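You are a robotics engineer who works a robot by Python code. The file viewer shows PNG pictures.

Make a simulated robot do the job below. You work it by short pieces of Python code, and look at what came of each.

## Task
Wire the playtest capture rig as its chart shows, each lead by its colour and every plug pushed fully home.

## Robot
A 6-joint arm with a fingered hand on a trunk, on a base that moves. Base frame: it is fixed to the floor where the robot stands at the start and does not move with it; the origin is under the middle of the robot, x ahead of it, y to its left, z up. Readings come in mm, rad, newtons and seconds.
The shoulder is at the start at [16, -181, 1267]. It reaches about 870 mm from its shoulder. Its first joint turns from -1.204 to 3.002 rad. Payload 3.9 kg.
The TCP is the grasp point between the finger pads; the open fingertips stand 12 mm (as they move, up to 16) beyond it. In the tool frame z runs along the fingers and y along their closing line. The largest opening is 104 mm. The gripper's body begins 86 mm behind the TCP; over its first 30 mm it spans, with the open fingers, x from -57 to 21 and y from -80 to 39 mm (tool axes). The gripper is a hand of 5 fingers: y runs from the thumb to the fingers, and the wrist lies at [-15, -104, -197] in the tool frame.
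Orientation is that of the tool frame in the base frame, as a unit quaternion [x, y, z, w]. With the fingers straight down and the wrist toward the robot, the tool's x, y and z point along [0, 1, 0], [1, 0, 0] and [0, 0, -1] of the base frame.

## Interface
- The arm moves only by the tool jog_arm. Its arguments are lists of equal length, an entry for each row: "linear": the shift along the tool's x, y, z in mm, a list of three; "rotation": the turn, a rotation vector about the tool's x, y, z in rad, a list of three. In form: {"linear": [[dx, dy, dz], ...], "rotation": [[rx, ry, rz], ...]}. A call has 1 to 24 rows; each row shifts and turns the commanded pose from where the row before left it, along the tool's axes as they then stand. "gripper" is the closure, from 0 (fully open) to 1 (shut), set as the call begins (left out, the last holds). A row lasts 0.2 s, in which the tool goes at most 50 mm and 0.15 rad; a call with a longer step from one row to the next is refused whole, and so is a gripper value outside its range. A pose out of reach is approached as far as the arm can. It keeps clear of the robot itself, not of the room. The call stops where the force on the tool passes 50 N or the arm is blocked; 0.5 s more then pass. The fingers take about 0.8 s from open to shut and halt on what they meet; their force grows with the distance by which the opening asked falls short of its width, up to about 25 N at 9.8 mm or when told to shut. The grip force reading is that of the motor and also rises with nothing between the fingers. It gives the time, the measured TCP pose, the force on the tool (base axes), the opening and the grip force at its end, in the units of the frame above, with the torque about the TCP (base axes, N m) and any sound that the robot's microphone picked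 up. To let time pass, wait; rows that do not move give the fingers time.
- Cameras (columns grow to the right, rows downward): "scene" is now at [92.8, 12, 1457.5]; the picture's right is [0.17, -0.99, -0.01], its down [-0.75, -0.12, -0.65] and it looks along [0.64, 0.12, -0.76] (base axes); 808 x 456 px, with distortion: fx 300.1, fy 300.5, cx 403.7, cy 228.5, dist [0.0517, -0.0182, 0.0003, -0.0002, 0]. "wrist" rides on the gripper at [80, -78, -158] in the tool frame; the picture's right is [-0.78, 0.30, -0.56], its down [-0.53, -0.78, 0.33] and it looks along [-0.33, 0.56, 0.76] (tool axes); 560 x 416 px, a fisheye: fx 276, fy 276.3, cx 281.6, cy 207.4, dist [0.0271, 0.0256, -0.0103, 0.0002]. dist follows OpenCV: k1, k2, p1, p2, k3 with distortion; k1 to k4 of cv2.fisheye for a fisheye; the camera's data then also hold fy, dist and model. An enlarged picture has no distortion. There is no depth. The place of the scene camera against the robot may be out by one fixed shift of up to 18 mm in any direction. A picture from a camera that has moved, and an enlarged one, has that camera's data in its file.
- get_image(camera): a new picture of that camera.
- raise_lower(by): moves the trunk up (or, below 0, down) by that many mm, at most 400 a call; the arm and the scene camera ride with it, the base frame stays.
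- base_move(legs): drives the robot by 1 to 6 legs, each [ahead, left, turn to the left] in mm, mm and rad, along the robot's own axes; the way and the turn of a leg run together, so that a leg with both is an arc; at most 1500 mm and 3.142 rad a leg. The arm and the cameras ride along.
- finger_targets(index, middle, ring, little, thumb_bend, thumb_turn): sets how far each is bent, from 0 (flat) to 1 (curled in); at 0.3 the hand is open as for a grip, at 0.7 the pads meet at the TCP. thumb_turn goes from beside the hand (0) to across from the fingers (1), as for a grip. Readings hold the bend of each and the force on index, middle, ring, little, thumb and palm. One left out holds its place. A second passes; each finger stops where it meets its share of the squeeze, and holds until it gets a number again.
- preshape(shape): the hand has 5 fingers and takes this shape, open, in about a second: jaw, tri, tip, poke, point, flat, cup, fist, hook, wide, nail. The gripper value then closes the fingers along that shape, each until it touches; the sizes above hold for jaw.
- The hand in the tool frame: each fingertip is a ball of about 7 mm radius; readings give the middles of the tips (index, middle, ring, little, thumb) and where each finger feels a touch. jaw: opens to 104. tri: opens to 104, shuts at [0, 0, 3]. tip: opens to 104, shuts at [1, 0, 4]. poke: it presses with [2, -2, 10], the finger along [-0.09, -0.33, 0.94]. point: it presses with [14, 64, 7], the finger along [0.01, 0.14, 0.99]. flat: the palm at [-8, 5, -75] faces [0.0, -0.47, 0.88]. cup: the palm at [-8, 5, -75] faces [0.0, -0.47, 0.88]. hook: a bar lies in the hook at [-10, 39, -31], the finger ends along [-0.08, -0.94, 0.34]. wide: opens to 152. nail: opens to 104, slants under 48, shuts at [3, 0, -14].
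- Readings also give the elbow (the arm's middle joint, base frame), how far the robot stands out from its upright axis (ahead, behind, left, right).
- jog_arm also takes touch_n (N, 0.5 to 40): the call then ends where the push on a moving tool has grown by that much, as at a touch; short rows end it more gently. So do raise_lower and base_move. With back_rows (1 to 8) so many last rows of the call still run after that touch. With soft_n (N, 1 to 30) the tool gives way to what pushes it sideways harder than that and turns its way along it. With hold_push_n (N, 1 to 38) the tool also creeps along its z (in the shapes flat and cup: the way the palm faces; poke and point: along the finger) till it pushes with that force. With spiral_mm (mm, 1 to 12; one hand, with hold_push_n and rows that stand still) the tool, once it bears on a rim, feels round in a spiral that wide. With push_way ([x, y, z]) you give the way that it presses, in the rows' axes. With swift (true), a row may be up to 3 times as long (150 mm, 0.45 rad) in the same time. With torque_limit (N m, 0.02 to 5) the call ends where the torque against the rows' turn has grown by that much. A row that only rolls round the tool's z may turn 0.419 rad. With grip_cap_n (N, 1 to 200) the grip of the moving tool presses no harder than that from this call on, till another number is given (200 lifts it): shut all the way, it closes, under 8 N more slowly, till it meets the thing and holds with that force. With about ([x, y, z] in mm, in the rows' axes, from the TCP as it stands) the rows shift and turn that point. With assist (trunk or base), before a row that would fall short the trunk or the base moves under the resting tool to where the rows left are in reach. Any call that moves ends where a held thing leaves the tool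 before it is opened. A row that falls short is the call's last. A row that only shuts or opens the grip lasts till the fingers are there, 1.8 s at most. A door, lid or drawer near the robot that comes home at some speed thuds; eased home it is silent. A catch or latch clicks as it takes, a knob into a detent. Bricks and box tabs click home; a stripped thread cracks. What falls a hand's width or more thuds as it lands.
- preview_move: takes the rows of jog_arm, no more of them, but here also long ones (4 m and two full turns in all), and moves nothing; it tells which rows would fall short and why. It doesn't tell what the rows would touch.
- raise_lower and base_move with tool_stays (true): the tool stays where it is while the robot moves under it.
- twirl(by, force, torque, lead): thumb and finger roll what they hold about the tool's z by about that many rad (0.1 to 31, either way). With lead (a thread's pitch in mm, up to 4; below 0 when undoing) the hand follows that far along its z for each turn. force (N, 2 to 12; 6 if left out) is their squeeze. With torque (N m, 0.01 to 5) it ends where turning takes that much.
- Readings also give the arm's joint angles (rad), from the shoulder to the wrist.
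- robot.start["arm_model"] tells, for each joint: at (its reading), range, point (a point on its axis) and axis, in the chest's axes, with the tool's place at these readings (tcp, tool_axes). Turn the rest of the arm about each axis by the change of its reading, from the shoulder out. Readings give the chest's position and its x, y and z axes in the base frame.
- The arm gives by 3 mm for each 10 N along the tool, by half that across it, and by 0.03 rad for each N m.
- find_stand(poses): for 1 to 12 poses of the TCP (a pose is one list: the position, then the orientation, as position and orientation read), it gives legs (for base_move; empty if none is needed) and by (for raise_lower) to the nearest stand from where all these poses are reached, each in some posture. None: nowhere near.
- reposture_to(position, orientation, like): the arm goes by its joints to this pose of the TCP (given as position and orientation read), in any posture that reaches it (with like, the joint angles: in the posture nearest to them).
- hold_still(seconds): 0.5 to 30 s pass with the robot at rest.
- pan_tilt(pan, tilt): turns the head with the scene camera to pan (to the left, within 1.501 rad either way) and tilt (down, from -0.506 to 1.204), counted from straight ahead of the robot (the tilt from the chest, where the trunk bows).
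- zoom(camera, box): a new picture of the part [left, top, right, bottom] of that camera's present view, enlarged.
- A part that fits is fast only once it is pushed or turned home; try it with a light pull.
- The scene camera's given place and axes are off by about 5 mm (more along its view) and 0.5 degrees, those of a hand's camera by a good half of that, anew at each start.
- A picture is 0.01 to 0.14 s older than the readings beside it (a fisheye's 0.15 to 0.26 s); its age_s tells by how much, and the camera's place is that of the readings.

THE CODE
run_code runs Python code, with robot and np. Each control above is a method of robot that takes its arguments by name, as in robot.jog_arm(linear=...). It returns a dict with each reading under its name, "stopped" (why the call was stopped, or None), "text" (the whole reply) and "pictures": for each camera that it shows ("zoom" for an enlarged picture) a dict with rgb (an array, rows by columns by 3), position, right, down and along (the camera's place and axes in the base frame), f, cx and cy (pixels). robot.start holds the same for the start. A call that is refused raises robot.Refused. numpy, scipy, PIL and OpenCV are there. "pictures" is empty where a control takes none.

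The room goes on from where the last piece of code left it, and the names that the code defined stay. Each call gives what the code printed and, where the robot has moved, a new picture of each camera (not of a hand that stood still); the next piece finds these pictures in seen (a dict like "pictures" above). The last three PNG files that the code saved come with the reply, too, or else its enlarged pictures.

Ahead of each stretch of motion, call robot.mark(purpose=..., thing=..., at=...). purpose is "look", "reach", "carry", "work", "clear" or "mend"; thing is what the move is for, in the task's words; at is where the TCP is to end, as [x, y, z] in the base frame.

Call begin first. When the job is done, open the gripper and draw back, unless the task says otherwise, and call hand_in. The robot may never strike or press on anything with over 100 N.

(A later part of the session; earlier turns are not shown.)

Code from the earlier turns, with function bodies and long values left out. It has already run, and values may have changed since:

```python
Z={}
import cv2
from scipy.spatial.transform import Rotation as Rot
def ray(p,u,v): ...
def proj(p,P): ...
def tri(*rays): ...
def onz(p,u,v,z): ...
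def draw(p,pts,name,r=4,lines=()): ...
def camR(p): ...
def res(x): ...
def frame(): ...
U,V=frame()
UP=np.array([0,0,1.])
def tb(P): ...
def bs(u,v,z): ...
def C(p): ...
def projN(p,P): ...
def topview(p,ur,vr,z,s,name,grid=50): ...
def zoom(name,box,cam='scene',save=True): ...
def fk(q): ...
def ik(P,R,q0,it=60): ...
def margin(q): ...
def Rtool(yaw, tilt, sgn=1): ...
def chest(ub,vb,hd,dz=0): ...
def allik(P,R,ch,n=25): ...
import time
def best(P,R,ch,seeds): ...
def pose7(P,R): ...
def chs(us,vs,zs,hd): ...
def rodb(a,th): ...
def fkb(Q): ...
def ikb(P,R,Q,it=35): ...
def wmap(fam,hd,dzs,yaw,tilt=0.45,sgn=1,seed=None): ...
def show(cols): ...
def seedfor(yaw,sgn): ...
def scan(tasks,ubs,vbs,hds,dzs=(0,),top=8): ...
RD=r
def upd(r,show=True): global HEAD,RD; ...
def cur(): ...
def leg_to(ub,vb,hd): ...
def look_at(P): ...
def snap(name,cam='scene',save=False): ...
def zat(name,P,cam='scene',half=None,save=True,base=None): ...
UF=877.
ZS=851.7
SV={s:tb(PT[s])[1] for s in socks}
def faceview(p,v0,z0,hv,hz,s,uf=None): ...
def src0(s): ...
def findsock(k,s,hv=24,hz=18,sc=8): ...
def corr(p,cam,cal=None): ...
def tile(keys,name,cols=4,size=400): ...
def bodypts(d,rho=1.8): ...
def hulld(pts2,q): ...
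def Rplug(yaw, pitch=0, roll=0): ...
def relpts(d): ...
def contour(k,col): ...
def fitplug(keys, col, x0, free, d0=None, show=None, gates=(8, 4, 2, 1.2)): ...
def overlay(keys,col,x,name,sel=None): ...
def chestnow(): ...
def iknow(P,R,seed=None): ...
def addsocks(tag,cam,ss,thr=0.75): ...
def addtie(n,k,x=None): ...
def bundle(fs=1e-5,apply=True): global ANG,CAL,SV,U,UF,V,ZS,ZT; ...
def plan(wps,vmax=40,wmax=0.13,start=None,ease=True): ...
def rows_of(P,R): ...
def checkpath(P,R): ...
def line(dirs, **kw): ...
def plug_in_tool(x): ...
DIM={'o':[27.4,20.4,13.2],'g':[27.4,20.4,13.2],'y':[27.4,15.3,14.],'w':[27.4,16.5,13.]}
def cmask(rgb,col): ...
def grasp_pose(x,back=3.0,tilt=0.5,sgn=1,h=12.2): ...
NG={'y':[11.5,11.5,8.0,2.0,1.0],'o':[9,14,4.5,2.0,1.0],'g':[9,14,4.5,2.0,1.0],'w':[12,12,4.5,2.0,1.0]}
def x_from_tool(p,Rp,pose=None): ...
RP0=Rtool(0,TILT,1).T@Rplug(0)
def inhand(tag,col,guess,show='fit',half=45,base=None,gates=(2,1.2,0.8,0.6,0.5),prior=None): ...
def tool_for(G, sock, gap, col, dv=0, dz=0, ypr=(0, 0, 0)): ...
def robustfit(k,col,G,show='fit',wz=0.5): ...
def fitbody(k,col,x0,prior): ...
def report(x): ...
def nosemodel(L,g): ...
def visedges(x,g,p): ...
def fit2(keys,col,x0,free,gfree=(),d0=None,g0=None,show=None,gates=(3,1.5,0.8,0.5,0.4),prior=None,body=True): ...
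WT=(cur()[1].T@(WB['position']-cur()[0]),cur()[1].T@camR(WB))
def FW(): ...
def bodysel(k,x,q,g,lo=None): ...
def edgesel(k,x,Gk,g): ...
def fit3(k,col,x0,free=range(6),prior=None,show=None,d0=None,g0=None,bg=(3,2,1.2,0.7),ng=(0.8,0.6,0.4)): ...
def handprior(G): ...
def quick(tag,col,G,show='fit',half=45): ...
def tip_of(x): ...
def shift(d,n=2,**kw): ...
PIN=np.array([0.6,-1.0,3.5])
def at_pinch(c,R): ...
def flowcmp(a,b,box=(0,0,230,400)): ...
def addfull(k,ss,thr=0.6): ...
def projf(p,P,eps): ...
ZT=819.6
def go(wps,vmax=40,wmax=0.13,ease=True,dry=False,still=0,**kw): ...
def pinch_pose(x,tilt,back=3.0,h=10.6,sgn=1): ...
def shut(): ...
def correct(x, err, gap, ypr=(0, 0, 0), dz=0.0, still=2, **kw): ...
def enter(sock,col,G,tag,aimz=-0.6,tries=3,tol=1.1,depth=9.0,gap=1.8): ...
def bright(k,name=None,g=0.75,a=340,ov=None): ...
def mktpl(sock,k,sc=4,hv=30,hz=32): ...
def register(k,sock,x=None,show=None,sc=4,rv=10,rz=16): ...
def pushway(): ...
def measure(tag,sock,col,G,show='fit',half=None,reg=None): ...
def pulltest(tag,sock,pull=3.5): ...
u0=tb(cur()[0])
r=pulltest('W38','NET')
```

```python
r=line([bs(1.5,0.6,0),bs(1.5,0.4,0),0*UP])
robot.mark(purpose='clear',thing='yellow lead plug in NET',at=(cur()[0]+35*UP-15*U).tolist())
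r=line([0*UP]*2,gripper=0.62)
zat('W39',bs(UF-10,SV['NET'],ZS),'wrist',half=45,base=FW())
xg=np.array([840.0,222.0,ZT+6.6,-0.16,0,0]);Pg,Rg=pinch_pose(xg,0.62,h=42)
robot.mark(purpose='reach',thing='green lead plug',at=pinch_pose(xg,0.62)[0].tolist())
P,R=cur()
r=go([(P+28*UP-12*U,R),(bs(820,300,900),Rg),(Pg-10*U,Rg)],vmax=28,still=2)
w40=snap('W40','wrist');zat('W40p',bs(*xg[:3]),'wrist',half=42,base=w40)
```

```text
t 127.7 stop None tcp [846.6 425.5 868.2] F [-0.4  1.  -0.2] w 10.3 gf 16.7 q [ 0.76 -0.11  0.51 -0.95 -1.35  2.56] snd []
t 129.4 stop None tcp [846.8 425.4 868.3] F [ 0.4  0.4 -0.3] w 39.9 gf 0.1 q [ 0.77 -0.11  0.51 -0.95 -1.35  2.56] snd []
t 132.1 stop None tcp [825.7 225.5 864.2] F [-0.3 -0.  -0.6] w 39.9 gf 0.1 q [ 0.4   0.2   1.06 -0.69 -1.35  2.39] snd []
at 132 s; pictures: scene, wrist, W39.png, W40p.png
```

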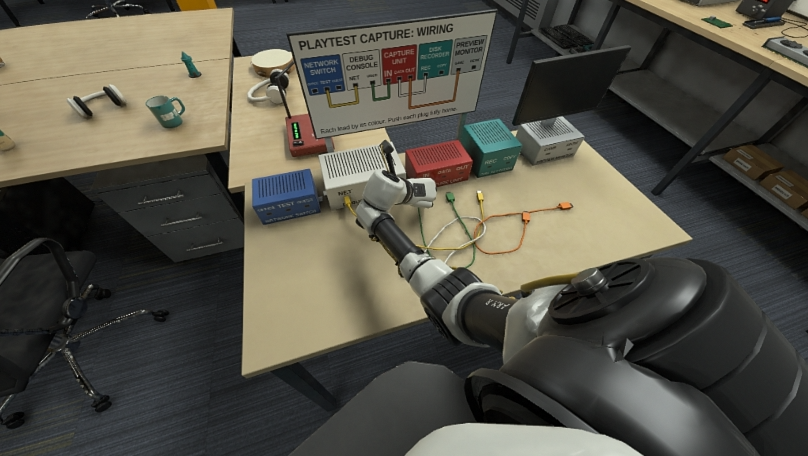

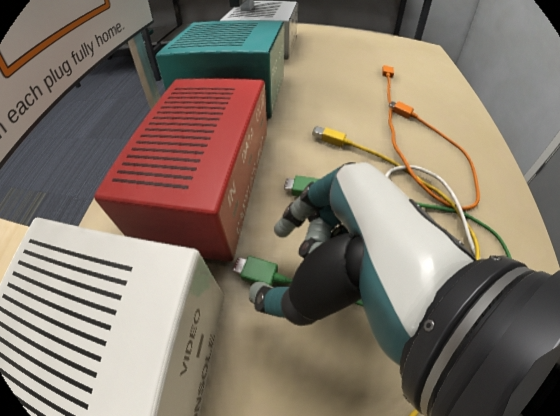

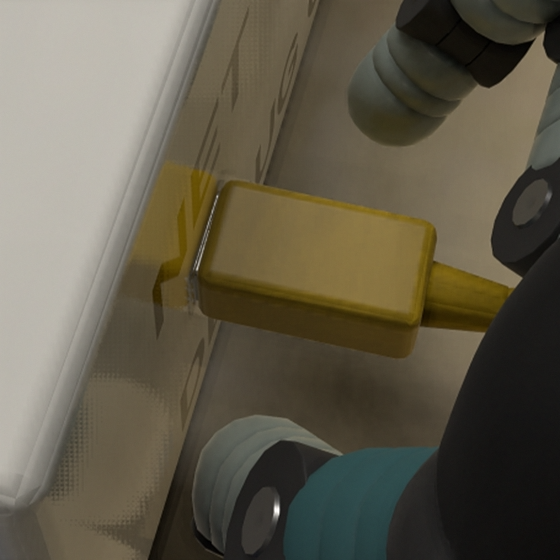

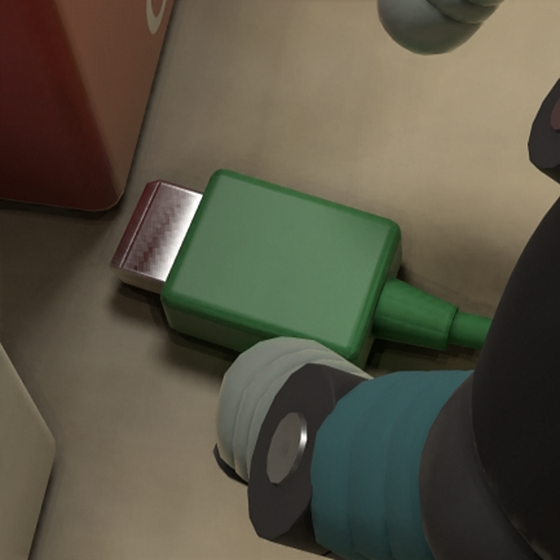

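```python
NG['g']=[9.5,14.3,3.6,1.5,0.7,7.8,13.0,2.2];NG['o']=list(NG['g'])
x,e,m=fit3('W40p','g',xg,free=[0,1,3],bg=(5,3,2,1.2,0.7,0.4),ng=());print(x[:9],e,m)
for s_,k in(('VIDEO','W28_VIDEO'),('IN','W28_IN')): print(mktpl(s_,k))
Pg,Rg=pinch_pose(x,0.62,h=11.6)
r=go([(Pg+14*UP-2*U,Rg),(Pg,Rg)],vmax=12,gripper=0.68,still=1)
r=line([-0.6*UP]*4,touch_n=1.5);P,R=cur();print(tb(P+R@PIN)-[0,0,ZT],r['finger forces'],r.get('touch'))
zat('W41p',bs(*x[:3])+4*U,'wrist',half=45,base=FW())
x,e,m=fit3('W41p','g',x,free=[0,1,3,6,7,8],bg=(3,2,1.2,0.7,0.4),ng=());print(x[:9],e,m)
g0=np.array(NG['g'])
x,e,m=fit3('W41p','g',x,d0=x[6:9],free=[0,1,3,6,7,8,9,10,11,12,13,14,15,16],bg=(0.5,),ng=(1.0,0.8,0.6,0.4),prior=lambda x:(x[9:]-g0)*np.array([.1,.4,.4,.5,.5,.1,.1,.3]),show='fit');print(x,e,m);xg=x
```

```text
[840.511 223.27  826.2    -0.176   0.      0.     27.4    20.4    13.2  ] 0.096 122
0.9657202959060669
0.8613561987876892
t 133.3 stop None tcp [834.1 218.5 833.3] F [ 0.1  0.4 -0.1] w 32.9 gf 0.0 q [ 0.46  0.2   0.87 -0.72 -1.26  2.49] snd []
t 134.5 stop stopped in row 4: the force on the tool changed by as much as was asked; the commanded pose now lies on the row's line, as far along as the tool got tcp [834.5 218.8 832.1] F [ 0.  -0.4  1.1] w 34.2 gf 0.0 q [ 0.46  0.2   0.87 -0.72 -1.25  2.49] snd []
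[837.147 219.344  10.001] [0.0, 0.0, 0.0, 0.0, 0.8, 0.0] [None, None, None, None, [-5.0, -26.4, 11.4]]
[841.33  222.668 826.2    -0.175   0.      0.     26.79   20.809  12.106] 0.163 180
[841.739 222.377 826.2    -0.172   0.      0.     27.744  23.778   4.86   10.71   14.051   3.791   4.395   1.959   7.729  13.176   2.345] 0.164 279
at 135 s; pictures: scene, wrist, W41p.png, fit.png
```

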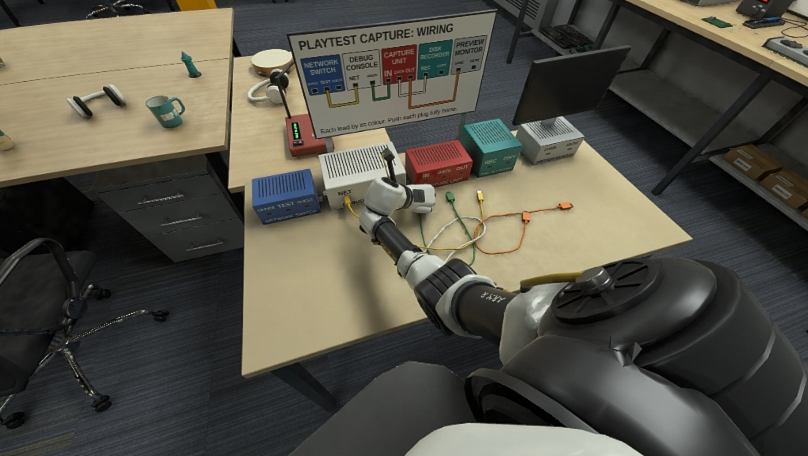

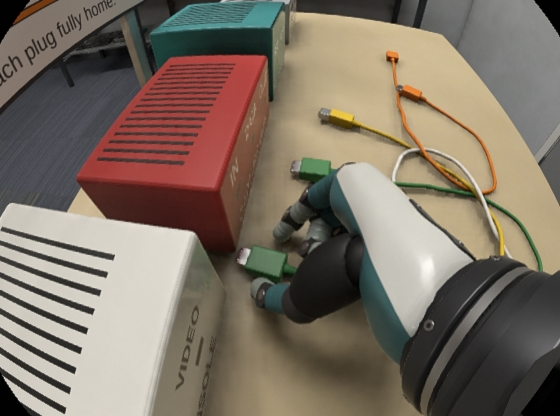

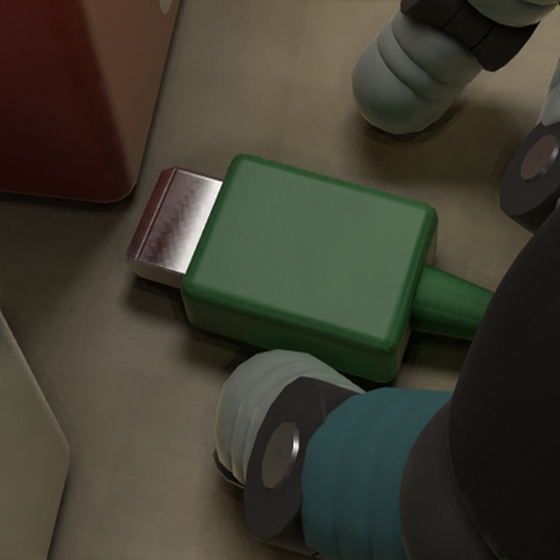

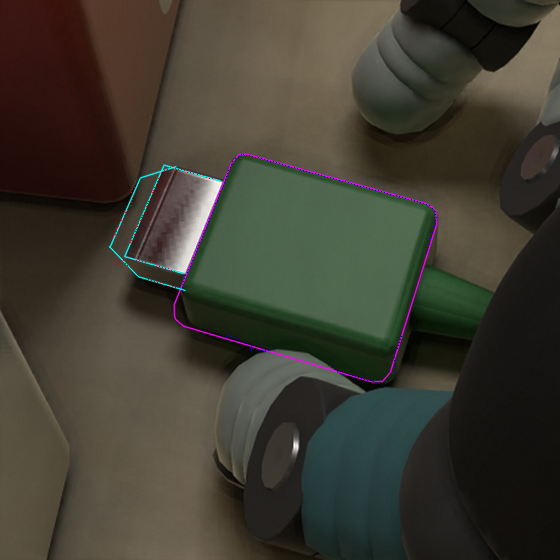

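```python
im=cv2.GaussianBlur(Z['W41p']['rgb'],(0,0),1).astype(float)
for nm,pts in (('near',[(205,y) for y in range(300,345,4)]),('rear',[(xx,245) for xx in range(418,445,3)]),('near2',[(370,y) for y in range(355,392,4)]),('far',[(330,y) for y in range(166,186,2)])):
    print(nm,[(p,int(im[p[1],p[0],1]),round(im[p[1],p[0],1]/im[p[1],p[0],0],2)) for p in pts])
_cm=cmask
def cmask(rgb,col):
    if col!='g': return _cm(rgb,col)
    f=cv2.GaussianBlur(rgb,(0,0),1.0).astype(np.float32)+1;R_,G_,B_=f[...,0],f[...,1],f[...,2]
    m=(G_/R_>1.07)&(G_/B_>1.25)&(G_>20)
    return cv2.morphologyEx(m.astype(np.uint8),cv2.MORPH_OPEN,np.ones((3,3),np.uint8))
x,e,m=fit3('W41p','g',xg,d0=[27.5,20.5,12.9],free=[0,1,3,6,7,8],bg=(2,1.2,0.7,0.4),ng=(),prior=lambda x:(x[6:9]-[27.5,20.5,12.9])*0.2);print(x[:9],e,m)
g0=np.array([8.8,14.3,3.6,1.5,0.5,7.0,13.0,2.25])
x,e,m=fit3('W41p','g',x,d0=x[6:9],g0=g0,free=[9,10,14,15],bg=(),ng=(0.6,0.5,0.4),prior=lambda x:(x[9:]-g0)*0.1,show='fit');print(x,e,m);xg=x
```

```text
near [((205, 300), 37, np.float64(1.68)), ((205, 304), 31, np.float64(1.41)), ((205, 308), 34, np.float64(1.13)), ((205, 312), 33, np.float64(1.14)), ((205, 316), 33, np.float64(1.18)), ((205, 320), 32, np.float64(1.23)), ((205, 324), 31, np.float64(1.24)), ((205, 328), 25, np.float64(1.19)), ((205, 332), 11, np.float64(1.0)), ((205, 336), 18, np.float64(0.95)), ((205, 340), 21, np.float64(0.95)), ((205, 344), 31, np.float64(0.94))]
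rear [((418, 245), 68, np.float64(1.79)), ((421, 245), 69, np.float64(1.82)), ((424, 245), 57, np.float64(1.84)), ((427, 245), 47, np.float64(1.57)), ((430, 245), 52, np.float64(1.08)), ((433, 245), 58, np.float64(0.97)), ((436, 245), 64, np.float64(0.94)), ((439, 245), 81, np.float64(0.91)), ((442, 245), 82, np.float64(0.91))]
near2 [((370, 355), 38, np.float64(1.58)), ((370, 359), 39, np.float64(1.77)), ((370, 363), 38, np.float64(1.9)), ((370, 367), 38, np.float64(2.0)), ((370, 371), 37, np.float64(1.95)), ((370, 375), 36, np.float64(2.0)), ((370, 379), 28, np.float64(1.75)), ((370, 383), 8, np.float64(1.33)), ((370, 387), 8, np.float64(1.6)), ((370, 391), 57, np.float64(1.42))]
far [((330, 166), 88, np.float64(0.92)), ((330, 168), 88, np.float64(0.91)), ((330, 170), 88, np.float64(0.92)), ((330, 172), 87, np.float64(0.93)), ((330, 174), 86, np.float64(0.96)), ((330, 176), 82, np.float64(1.11)), ((330, 178), 77, np.float64(1.45)), ((330, 180), 79, np.float64(1.68)), ((330, 182), 86, np.float64(1.54)), ((330, 184), 97, np.float64(1.35))]
[841.116 222.554 826.2    -0.178   0.      0.     27.041  20.419  12.972] 0.132 205
[841.116 222.554 826.2    -0.178   0.      0.     27.041  20.419  12.972   9.023  14.105   3.6     1.5     0.5     7.162  13.18    2.25 ] 0.123 306
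at 135 s; pictures: fit.png
```

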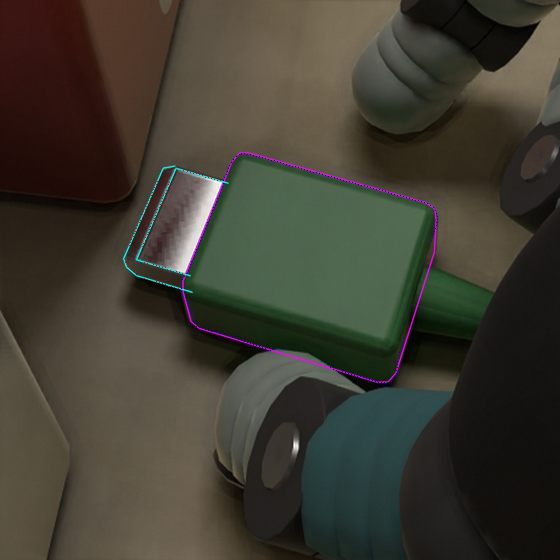

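```python
DIM['g']=list(xg[6:9]);NG['g']=list(xg[9:]);DIM['o']=[27.4,20.4,13.0];NG['o']=list(xg[9:])
def handprior(G,wz=0.8):
    p0,Rp0=G
    def prior(x):
        p,Rp=plug_in_tool(x);return np.r_[(p-p0)*np.array([0.05,0.05,wz]),Rot.from_matrix(Rp0.T@Rp).as_rotvec()*0.8]
    return prior
def shut(shift=None):
    sh=np.zeros(3) if shift is None else shift
    r=line([sh/2]*2+[0*UP]*3,gripper=1.0)
    for i in range(3):
        if r['finger_force']>9: break
        r=line([0*UP]*2)
    print(r['fingertips'][0],r['fingertips'][4],r.get('touch'),r['finger forces']);return r
def centre_shift(x):
    P,R=cur();p,Rp=plug_in_tool(x);return R[:,1]*(p[1]+0.5)
r=shut(centre_shift(xg))
p,Rp=plug_in_tool(xg);G=(np.array([p[0],-0.3,p[2]]),Rp);print(G[0])
robot.mark(purpose='carry',thing='green lead plug to VIDEO',at=tool_for(G,'VIDEO',7,'g')[0].tolist())
P,R=cur();Pp,Rp_=tool_for(G,'VIDEO',7,'g',ypr=(0,-0.03,0))
r=go([(P+14*UP-8*U,R),(Pp-10*U-12*V,Rp_),(Pp,Rp_)],vmax=16,wmax=0.1,still=2)
G,x,err=measure('W42','VIDEO','g',G,'fit0',reg='reg')
```

```text
t 136.1 stop None tcp [834.5 223.7 831.7] F [-0.2  0.2 -0.5] w 17.6 gf 11.4 q [ 0.47  0.19  0.86 -0.73 -1.25  2.49] snd []
[0.0, 15.4, 3.9] [0.0, -15.3, 2.3] [[0.2, 11.1, 4.1], None, None, None, [-0.4, -10.0, 2.6]] [10.4, 0.1, 0.1, 0.1, 10.3, 0.0]
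[ 2.251 -0.3    8.366]
t 138.6 stop None tcp [828.6 297.2 867.6] F [ 0.2  0.3 -0.2] w 17.7 gf 11.0 q [ 0.42  0.09  1.09 -0.76 -1.31  2.27] snd []
0.151 217 plug [834.895 298.455 861.14    0.025  -0.002  -0.025] in tool [ 1.68 -1.29  8.9 ] rel ypr [ 0.024  0.093 -0.021] tip [857.43 299.03 861.09]
face 0.7 dv,dz 0.73 1.94  at ZS: du,dv [ 0.61 -0.12] TIP - SOCKET [-8.91  3.43  0.18] ypr [ 0.025 -0.002 -0.025] grip 11.0
at 139 s; pictures: scene, wrist, fit0.png, reg.png
```

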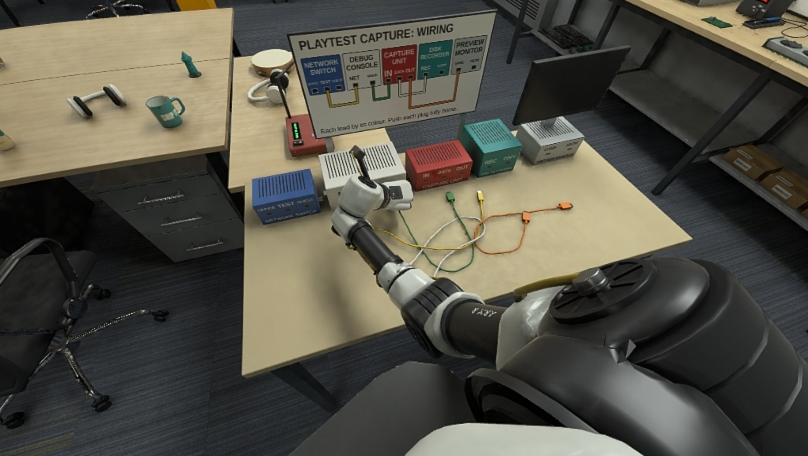

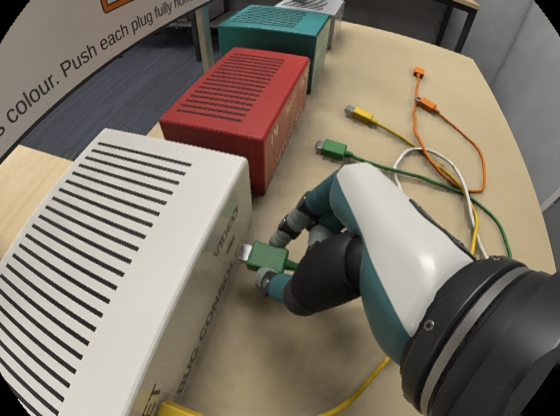

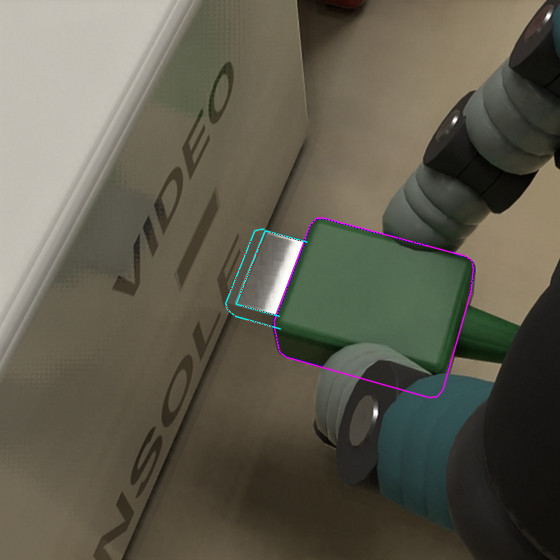

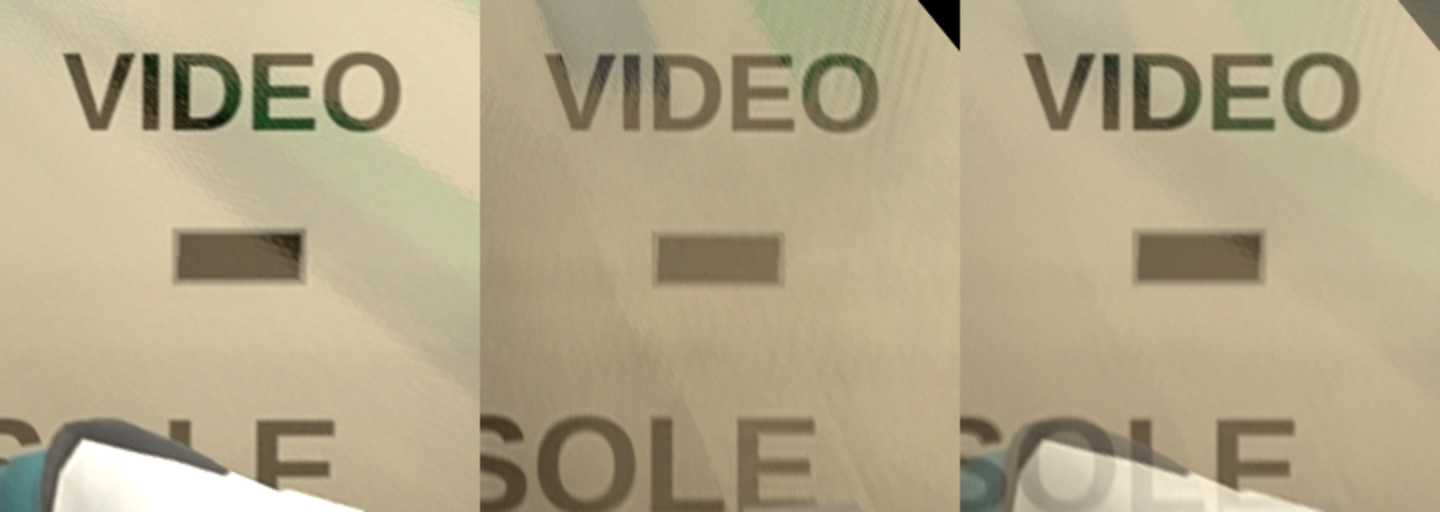

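```python
def approach(sock,col,G,tag,aimz=-0.7,first=None):
    G,x,err=first or measure(tag+'a',sock,col,G,None)
    if abs(err[1])>1.5 or abs(err[2]-aimz)>1.5 or np.abs(x[3:6]-[0,-0.02,0]).max()>0.06:
        correct(x,err,3.0,ypr=(0,-0.02,0),dz=aimz-0.3)
        G,x,err=measure(tag+'b',sock,col,G,None)
    ev,ez=err[1],err[2]-aimz
    robot.mark(purpose='work',thing=f'plug into {sock}',at=(cur()[0]+(NG[col][0]-err[0])*U).tolist())
    g=-err[0];n=max(1,int(round((g-1.0)/1.5)))
    rows=[bs(max(g-1.0,0)/n,-ev/n,-ez/n)]*n+[bs(1.0,0,0)]*7
    r=line(rows+[0*UP]*2,touch_n=2.5)
    return measure(tag+'c',sock,col,G,'fit0',reg='reg')
G,x,err=approach('VIDEO','g',G,'W43')
```

```text
0.141 217 plug [834.92  298.373 860.93    0.025  -0.003  -0.027] in tool [ 1.58 -1.21  9.09] rel ypr [ 0.024  0.093 -0.022] tip [857.46 298.94 860.87]
face 0.7 dv,dz 0.72 1.92  at ZS: du,dv [ 0.61 -0.12] TIP - SOCKET [-8.88  3.34 -0.04] ypr [ 0.025 -0.003 -0.027] grip 11.0
t 139.8 stop None tcp [835.7 293.2 867.3] F [ 0.3  0.1 -1.3] w 18.3 gf 10.9 q [ 0.46  0.1   1.05 -0.71 -1.33  2.27] snd []
0.224 140 plug [841.826 295.444 860.398   0.017  -0.48    0.041] in tool [ 1.39 -2.2   9.15] rel ypr [0.028 0.548 0.009] tip [861.82 295.78 849.99]
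face 0.58 dv,dz 2.66 0.42  at ZS: du,dv [0.1  2.49] TIP - SOCKET [ -4.01  -2.44 -10.92] ypr [ 0.017 -0.48   0.041] grip 10.9
t 141.4 stop stopped in row 5: the force on the tool changed by as much as was asked; the commanded pose now lies on the row's line, as far along as the tool got tcp [837.4 295.6 877. ] F [-1.6 -0.2 -0.1] w 18.8 gf 15.0 q [ 0.47  0.1   1.07 -0.71 -1.35  2.25] snd []
0.196 218 plug [842.757 297.22  870.77    0.01   -0.001   0.065] in tool [ 1.09 -1.54  8.14] rel ypr [0.039 0.07  0.037] tip [865.3  297.45 870.74]
face 0.56 dv,dz 0.42 -1.21  at ZS: du,dv [-0.27  0.87] TIP - SOCKET [-0.16  0.86  9.83] ypr [ 0.01  -0.001  0.065] grip 15.0
at 141 s; pictures: scene, wrist, fit0.png, reg.png
```

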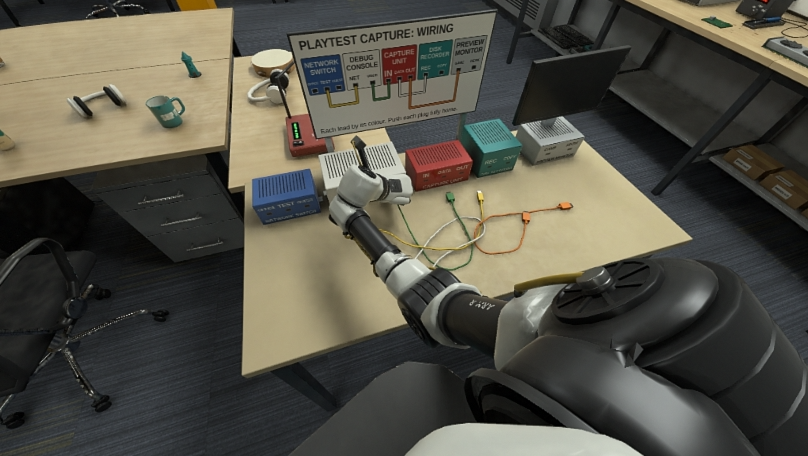

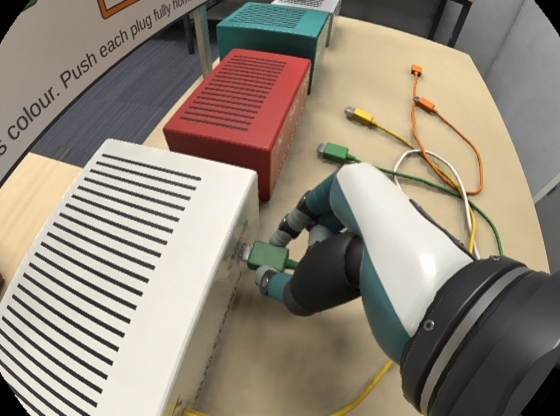

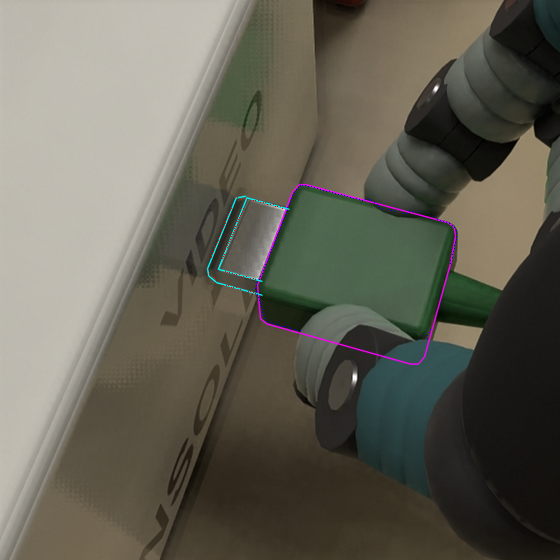

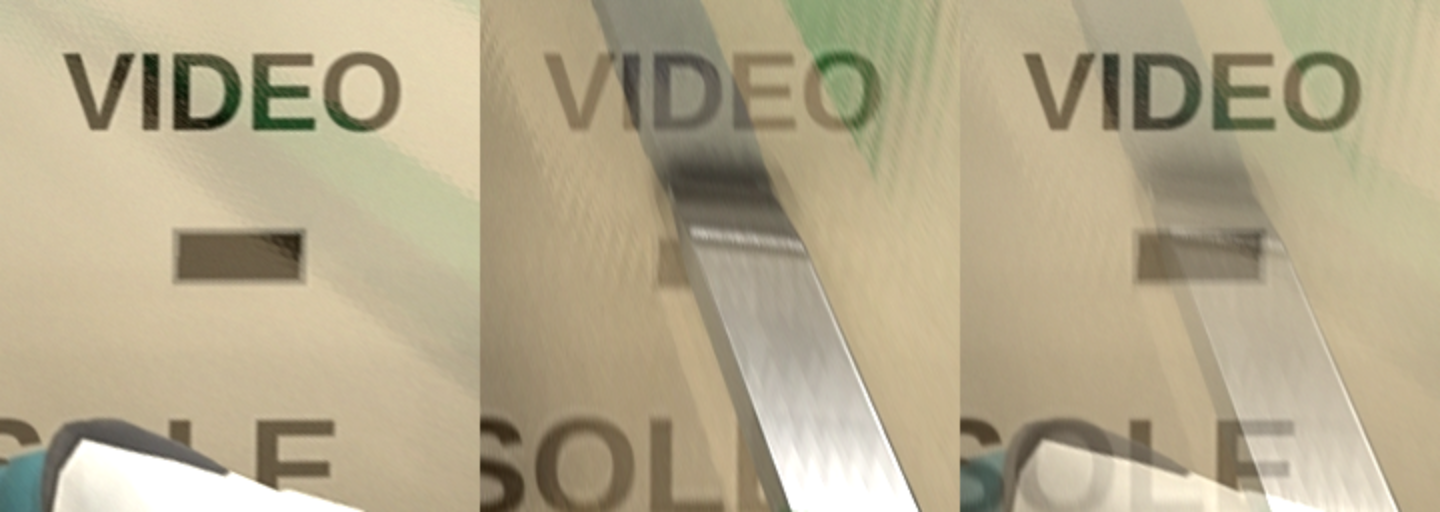

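```python
def handprior(G,wz=0.8,wr=4.0,pose=None):
    p0,Rp0=G
    def prior(x):
        P,R=pose or cur();p=R.T@(bs(*x[:3])-P);Rp=R.T@Rplug(*x[3:6])
        return np.r_[(p-p0)*np.array([0.05,0.05,wz]),Rot.from_matrix(Rp0.T@Rp).as_rotvec()*wr]
    return prior
def fitG(tag,col,G,show=None,pose=None):
    p0,Rp0=G;x0=x_from_tool(p0,Rp0,pose);out=[]
    # first only slide and yaw, then all six
    xa,e,m=fit3(tag,col,x0,free=[0,1,3],bg=(4,2.5,1.5,0.8),ng=(),prior=lambda x:np.array([0.]))
    P,R=pose or cur();G1=(R.T@(bs(*xa[:3])-P),R.T@Rplug(*xa[3:6]));G1=(np.array([G1[0][0],G1[0][1],p0[2]]),G1[1])
    x,e,m=fit3(tag,col,xa,prior=handprior(G1,wr=1.5,pose=pose),bg=(1.0,0.6),ng=(0.8,0.6,0.4),show=show)
    jump=Rot.from_matrix(G1[1].T@R.T@Rplug(*x[3:6])).magnitude()
    if jump>0.2: print('BAD FIT',round(jump,2),end=' ');x=xa
    return x,e,m
p=Z['W43b'];Rb=camR(p)@WT[1].T;pose=(p['position']-Rb@WT[0],Rb)
G_=(np.array([1.58,-1.21,9.09]),RP0@Rot.from_euler('ZYX',[0.024,0.093,-0.022]).as_matrix())
t0=time.time();x_,e,m=fitG('W43b','g',G_,'fit0',pose);print(x_[:6],e,m,time.time()-t0)
def measure(tag,sock,col,G,show='fit',half=None,reg=None):
    P,R=cur();p0,Rp0=G;S=bs(UF,SV[sock],ZS);b=FW();c=P+R@(p0-8*Rp0[:,0])
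    half=half or max(56,np.abs(proj(C(b),S)-proj(C(b),c)).max()/2+32)
    zat(tag,(S+c)/2+3*U,'wrist',half=half,save=False,base=b)
    x,e,m=fitG(tag,col,G,show);print(e,m,end=' ');G=report(x)
    mx,dv,dz=register(tag,sock,x,show=reg);px=proj(C(tag),bs(UF,SV[sock]+dv,ZS+dz));o,d=ray(C(tag),*px);Q=tb(o+d*(ZS-o[2])/d[2])
    print('face',round(mx,2),'dv,dz',round(dv,2),round(dz,2),' at ZS: du,dv',(Q[:2]-[UF,SV[sock]]).round(2),end=' ')
    Sg=Q if mx>0.3 and np.abs(Q[:2]-[UF,SV[sock]]).max()<4 else tb(S)
    err=tip_of(x)-Sg;print('TIP - SOCKET',err.round(2),'ypr',x[3:6].round(3),'grip',RD['finger_force'])
    return G,x,err
G=(np.array([1.2,-1.5,9.0]),G_[1])
G,x,err=measure('W44','VIDEO','g',G,'fit1')
```

```text
[841.621 296.707 859.509  -0.018  -0.067   0.018] 0.212 218 0.7336652278900146
0.188 218 plug [842.834 297.217 870.668   0.009   0.006   0.065] in tool [ 1.1  -1.54  8.27] rel ypr [0.038 0.062 0.036] tip [865.38 297.42 870.81]
face 0.56 dv,dz 0.47 -1.0  at ZS: du,dv [-0.22  0.84] TIP - SOCKET [-0.13  0.86  9.9 ] ypr [0.009 0.006 0.065] grip 15.0
at 141 s; pictures: fit0.png, fit1.png
```

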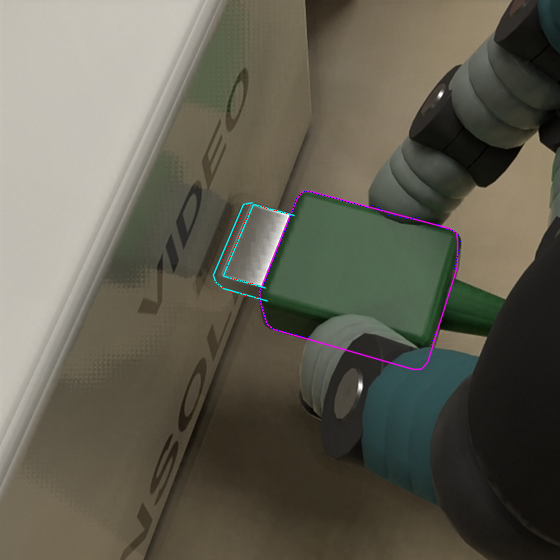

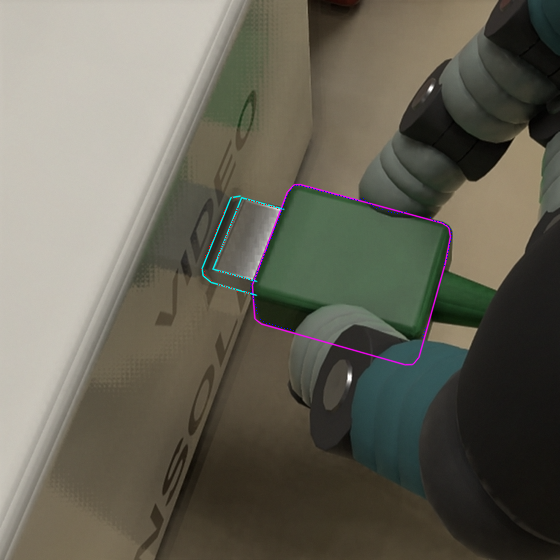

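```python
robot.mark(purpose='mend',thing='green lead plug to VIDEO',at=(cur()[0]-10*UP).tolist())
r=line([bs(-2,0,-1),bs(-0.5,-0.5,-4),bs(0,-0.4,-4),bs(0,0,-1.2),0*UP,0*UP])
G,x,err=approach('VIDEO','g',G,'W45')
```

```text
t 142.7 stop None tcp [835.8 294.5 866.7] F [-0.  -0.6 -0.8] w 19.4 gf 11.2 q [ 0.46  0.1   1.05 -0.71 -1.33  2.27] snd []
0.184 219 plug [842.552 295.354 861.521  -0.038  -0.001   0.044] in tool [ 2.87 -0.89  8.01] rel ypr [-0.009  0.068  0.012] tip [865.08 294.5  861.49]
face 0.56 dv,dz 0.33 1.53  at ZS: du,dv [ 0.37 -0.27] TIP - SOCKET [-1.02 -0.95  0.58] ypr [-0.038 -0.001  0.044] grip 11.2
t 144.4 stop stopped in row 6: the force on the tool changed by as much as was asked; the commanded pose now lies on the row's line, as far along as the tool got tcp [838.2 296.8 867.5] F [-2.  -0.7  0.7] w 18.3 gf 14.7 q [ 0.47  0.1   1.03 -0.71 -1.33  2.27] snd []
0.172 222 plug [842.586 297.351 860.997   0.02   -0.012   0.024] in tool [ 0.15 -0.46  7.83] rel ypr [ 0.049  0.081 -0.004] tip [865.12 297.81 860.72]
face 0.56 dv,dz -0.62 -2.63  at ZS: du,dv [-0.61  0.42] TIP - SOCKET [ 0.    1.67 -0.19] ypr [ 0.02  -0.012  0.024] grip 14.7
at 144 s; pictures: scene, wrist, fit0.png, reg.png
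```

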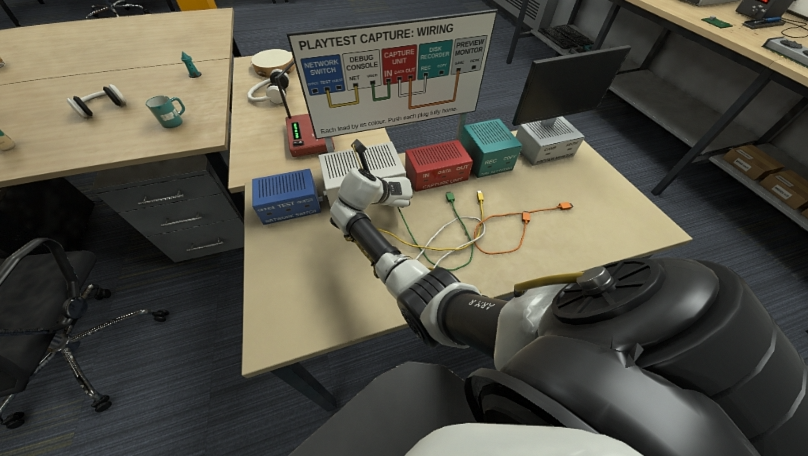

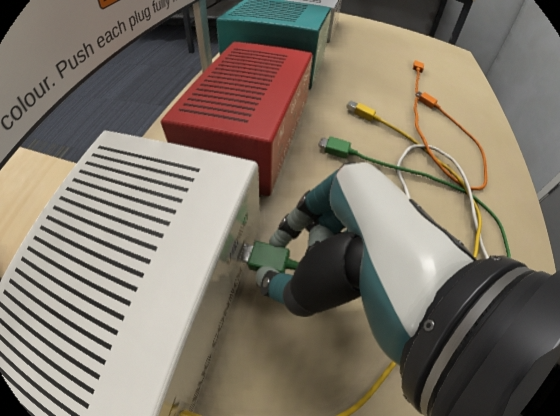

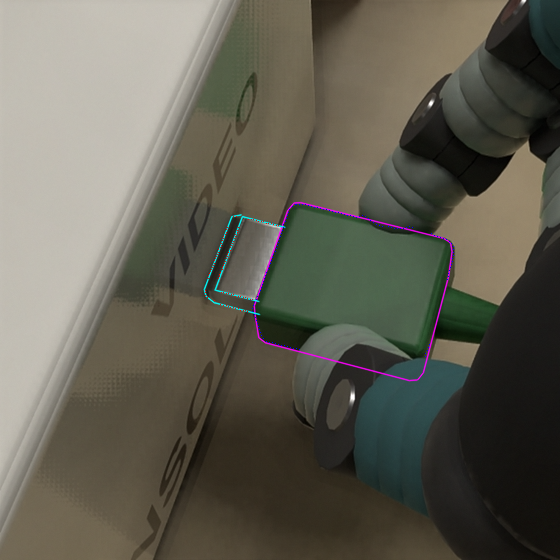

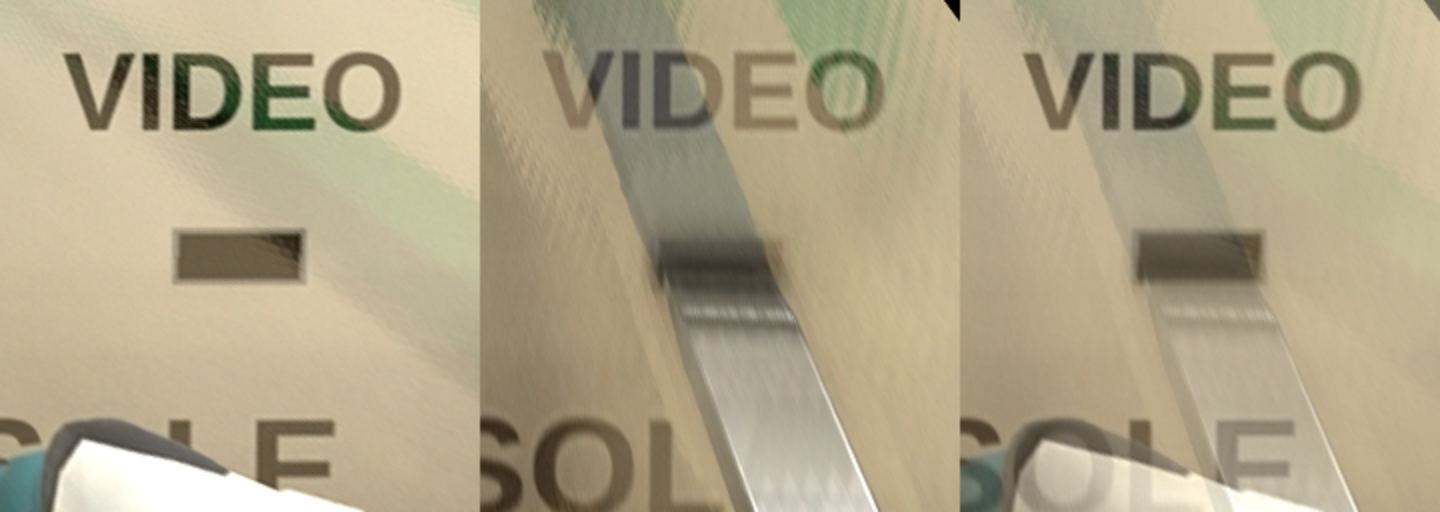

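```python
def slide(sock,col,G,tag,err,aimz=-0.5,extra=1.5,push=3):
    d=np.array([0,-err[1],aimz-err[2]]);L=np.linalg.norm(d);d=d/L*(L+extra);n=max(3,int(np.ceil((L+extra)/0.6)))
    u0=tb(cur()[0]);r=line([bs(*d)/n]*n+[0*UP]*3,hold_push_n=push,push_way=pushway());print('moved',(tb(cur()[0])-u0).round(1),'meanF',tb(r['mean force']).round(1))
    return measure(tag,sock,col,G,'fit0',reg='reg')
G,x,err=slide('VIDEO','g',G,'W46',err)
```

```text
t 146.4 stop None tcp [837.8 293.5 866.6] F [-3.3 -0.2  0.6] w 16.3 gf 25.1 q [ 0.47  0.1   1.03 -0.71 -1.32  2.27] snd []
moved [-0.5 -3.3 -0.9] meanF [-3.1  0.7  0.7]
0.167 212 plug [842.944 294.363 860.512   0.014  -0.036   0.031] in tool [ 1.04 -0.77  7.93] rel ypr [0.04  0.107 0.003] tip [865.47 294.68 859.69]
face 0.59 dv,dz -0.49 0.22  at ZS: du,dv [ 0.05 -0.57] TIP - SOCKET [-0.31 -0.47 -1.21] ypr [ 0.014 -0.036  0.031] grip 25.1
at 146 s; pictures: scene, wrist, fit0.png, reg.png
```

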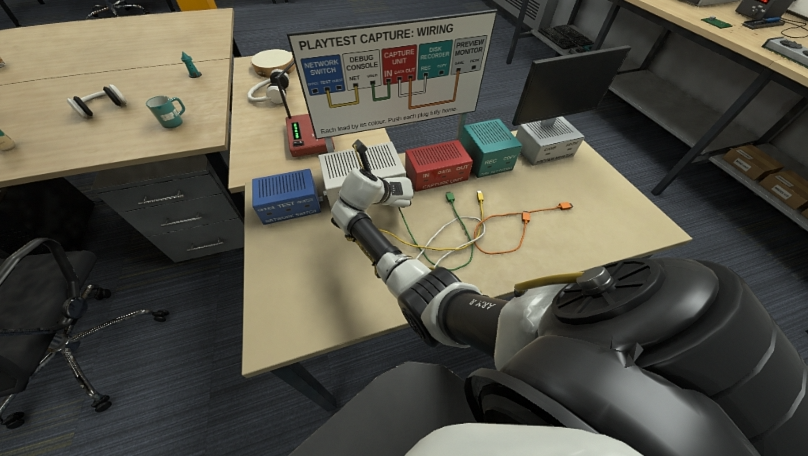

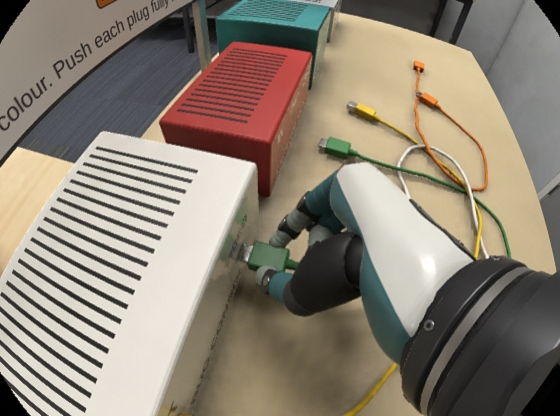

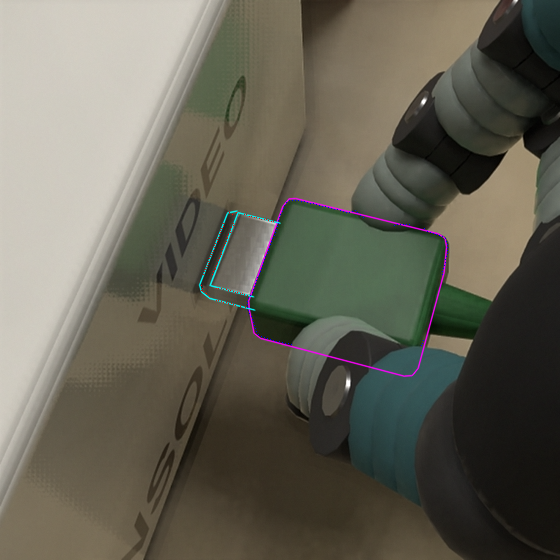

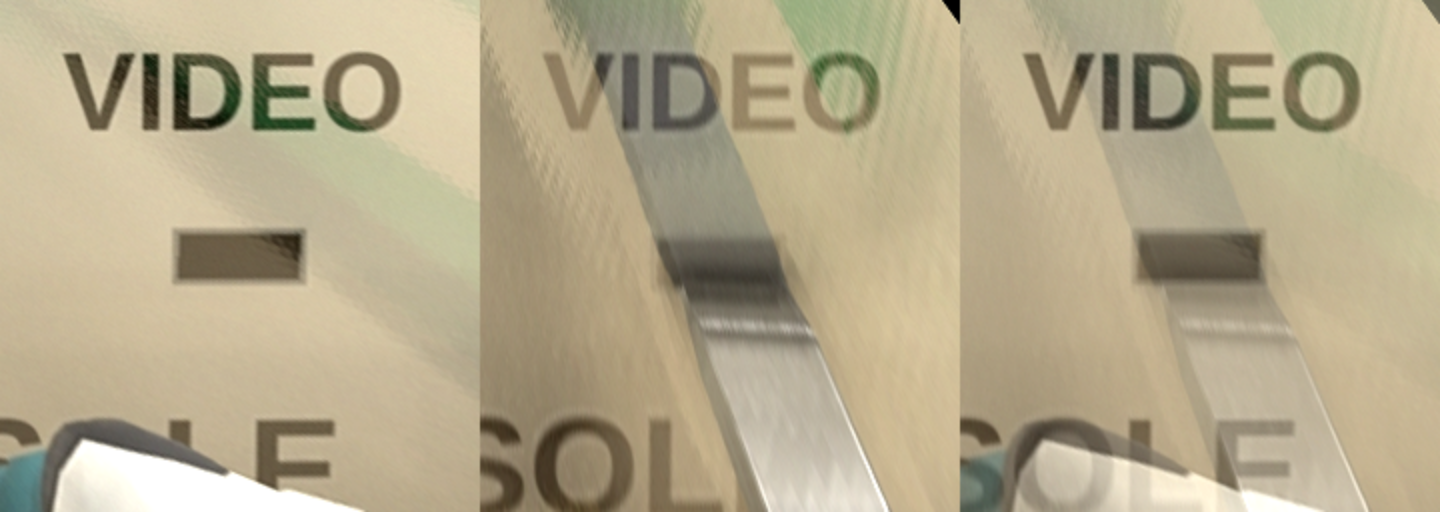

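```python
G,x,err=slide('VIDEO','g',G,'W47',err,aimz=1.2,extra=0.8)
```

```text
t 148.8 stop None tcp [837.7 293.9 868.6] F [-2.7  0.2 -0.5] w 16.7 gf 23.5 q [ 0.47  0.1   1.04 -0.71 -1.33  2.27] snd []
moved [-0.   0.3  2. ] meanF [-2.6  0.1 -0.5]
0.177 203 plug [842.646 294.674 862.3    -0.011  -0.094   0.035] in tool [ 0.73 -0.77  7.97] rel ypr [0.015 0.161 0.006] tip [865.09 294.42 860.18]
face 0.54 dv,dz -1.03 -2.95  at ZS: du,dv [-0.67  0.09] TIP - SOCKET [ 0.03 -1.39 -0.72] ypr [-0.011 -0.094  0.035] grip 23.5
at 149 s; pictures: scene, wrist, fit0.png, reg.png
```

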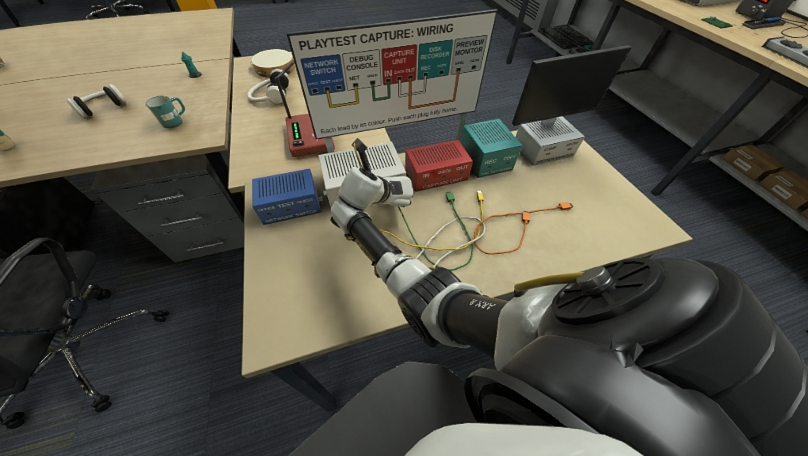

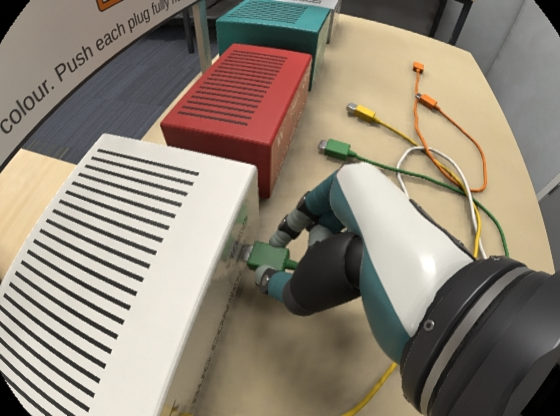

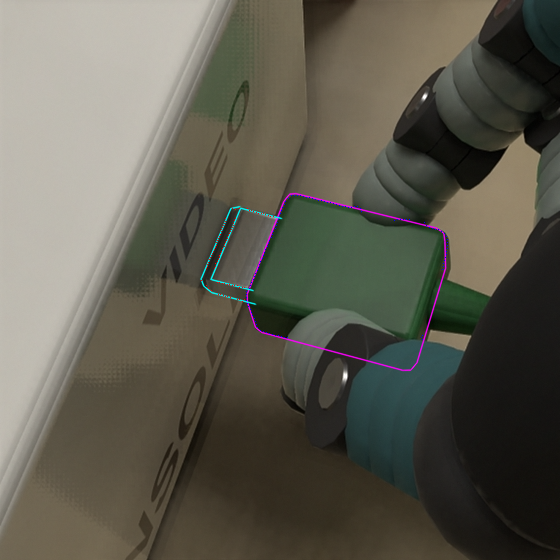

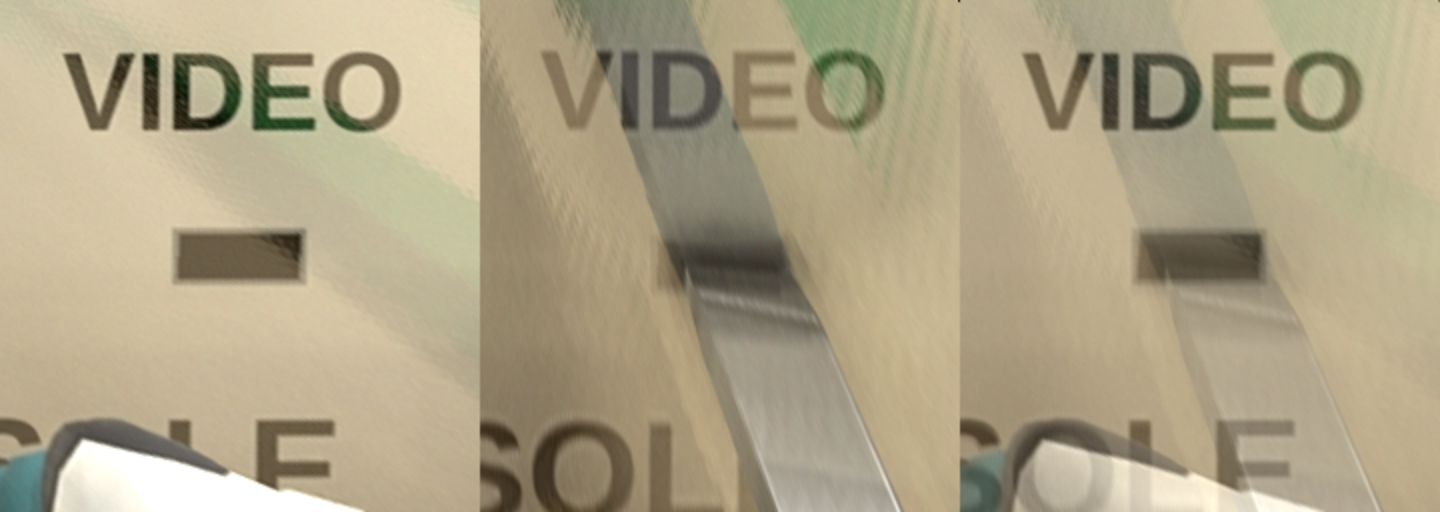

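```python
G,x,err=slide('VIDEO','g',G,'W48',err,aimz=-0.6,extra=1.0,push=3.5)
```

```text
t 150.5 stop None tcp [839.8 296.  870.4] F [-1.4  0.3  0.6] w 16.0 gf 24.6 q [ 0.48  0.1   1.03 -0.71 -1.33  2.27] snd []
moved [2.1 2.2 1.8] meanF [-2.4 -0.3  0.5]
0.171 195 plug [843.895 297.802 863.502  -0.074  -0.177   0.011] in tool [-0.36 -1.67  8.03] rel ypr [-0.053  0.244 -0.024] tip [866.03 296.17 859.53]
face 0.53 dv,dz -0.57 -3.65  at ZS: du,dv [-0.81  0.87] TIP - SOCKET [ 1.11 -0.42 -1.38] ypr [-0.074 -0.177  0.011] grip 24.6
at 151 s; pictures: scene, wrist, fit0.png, reg.png
```

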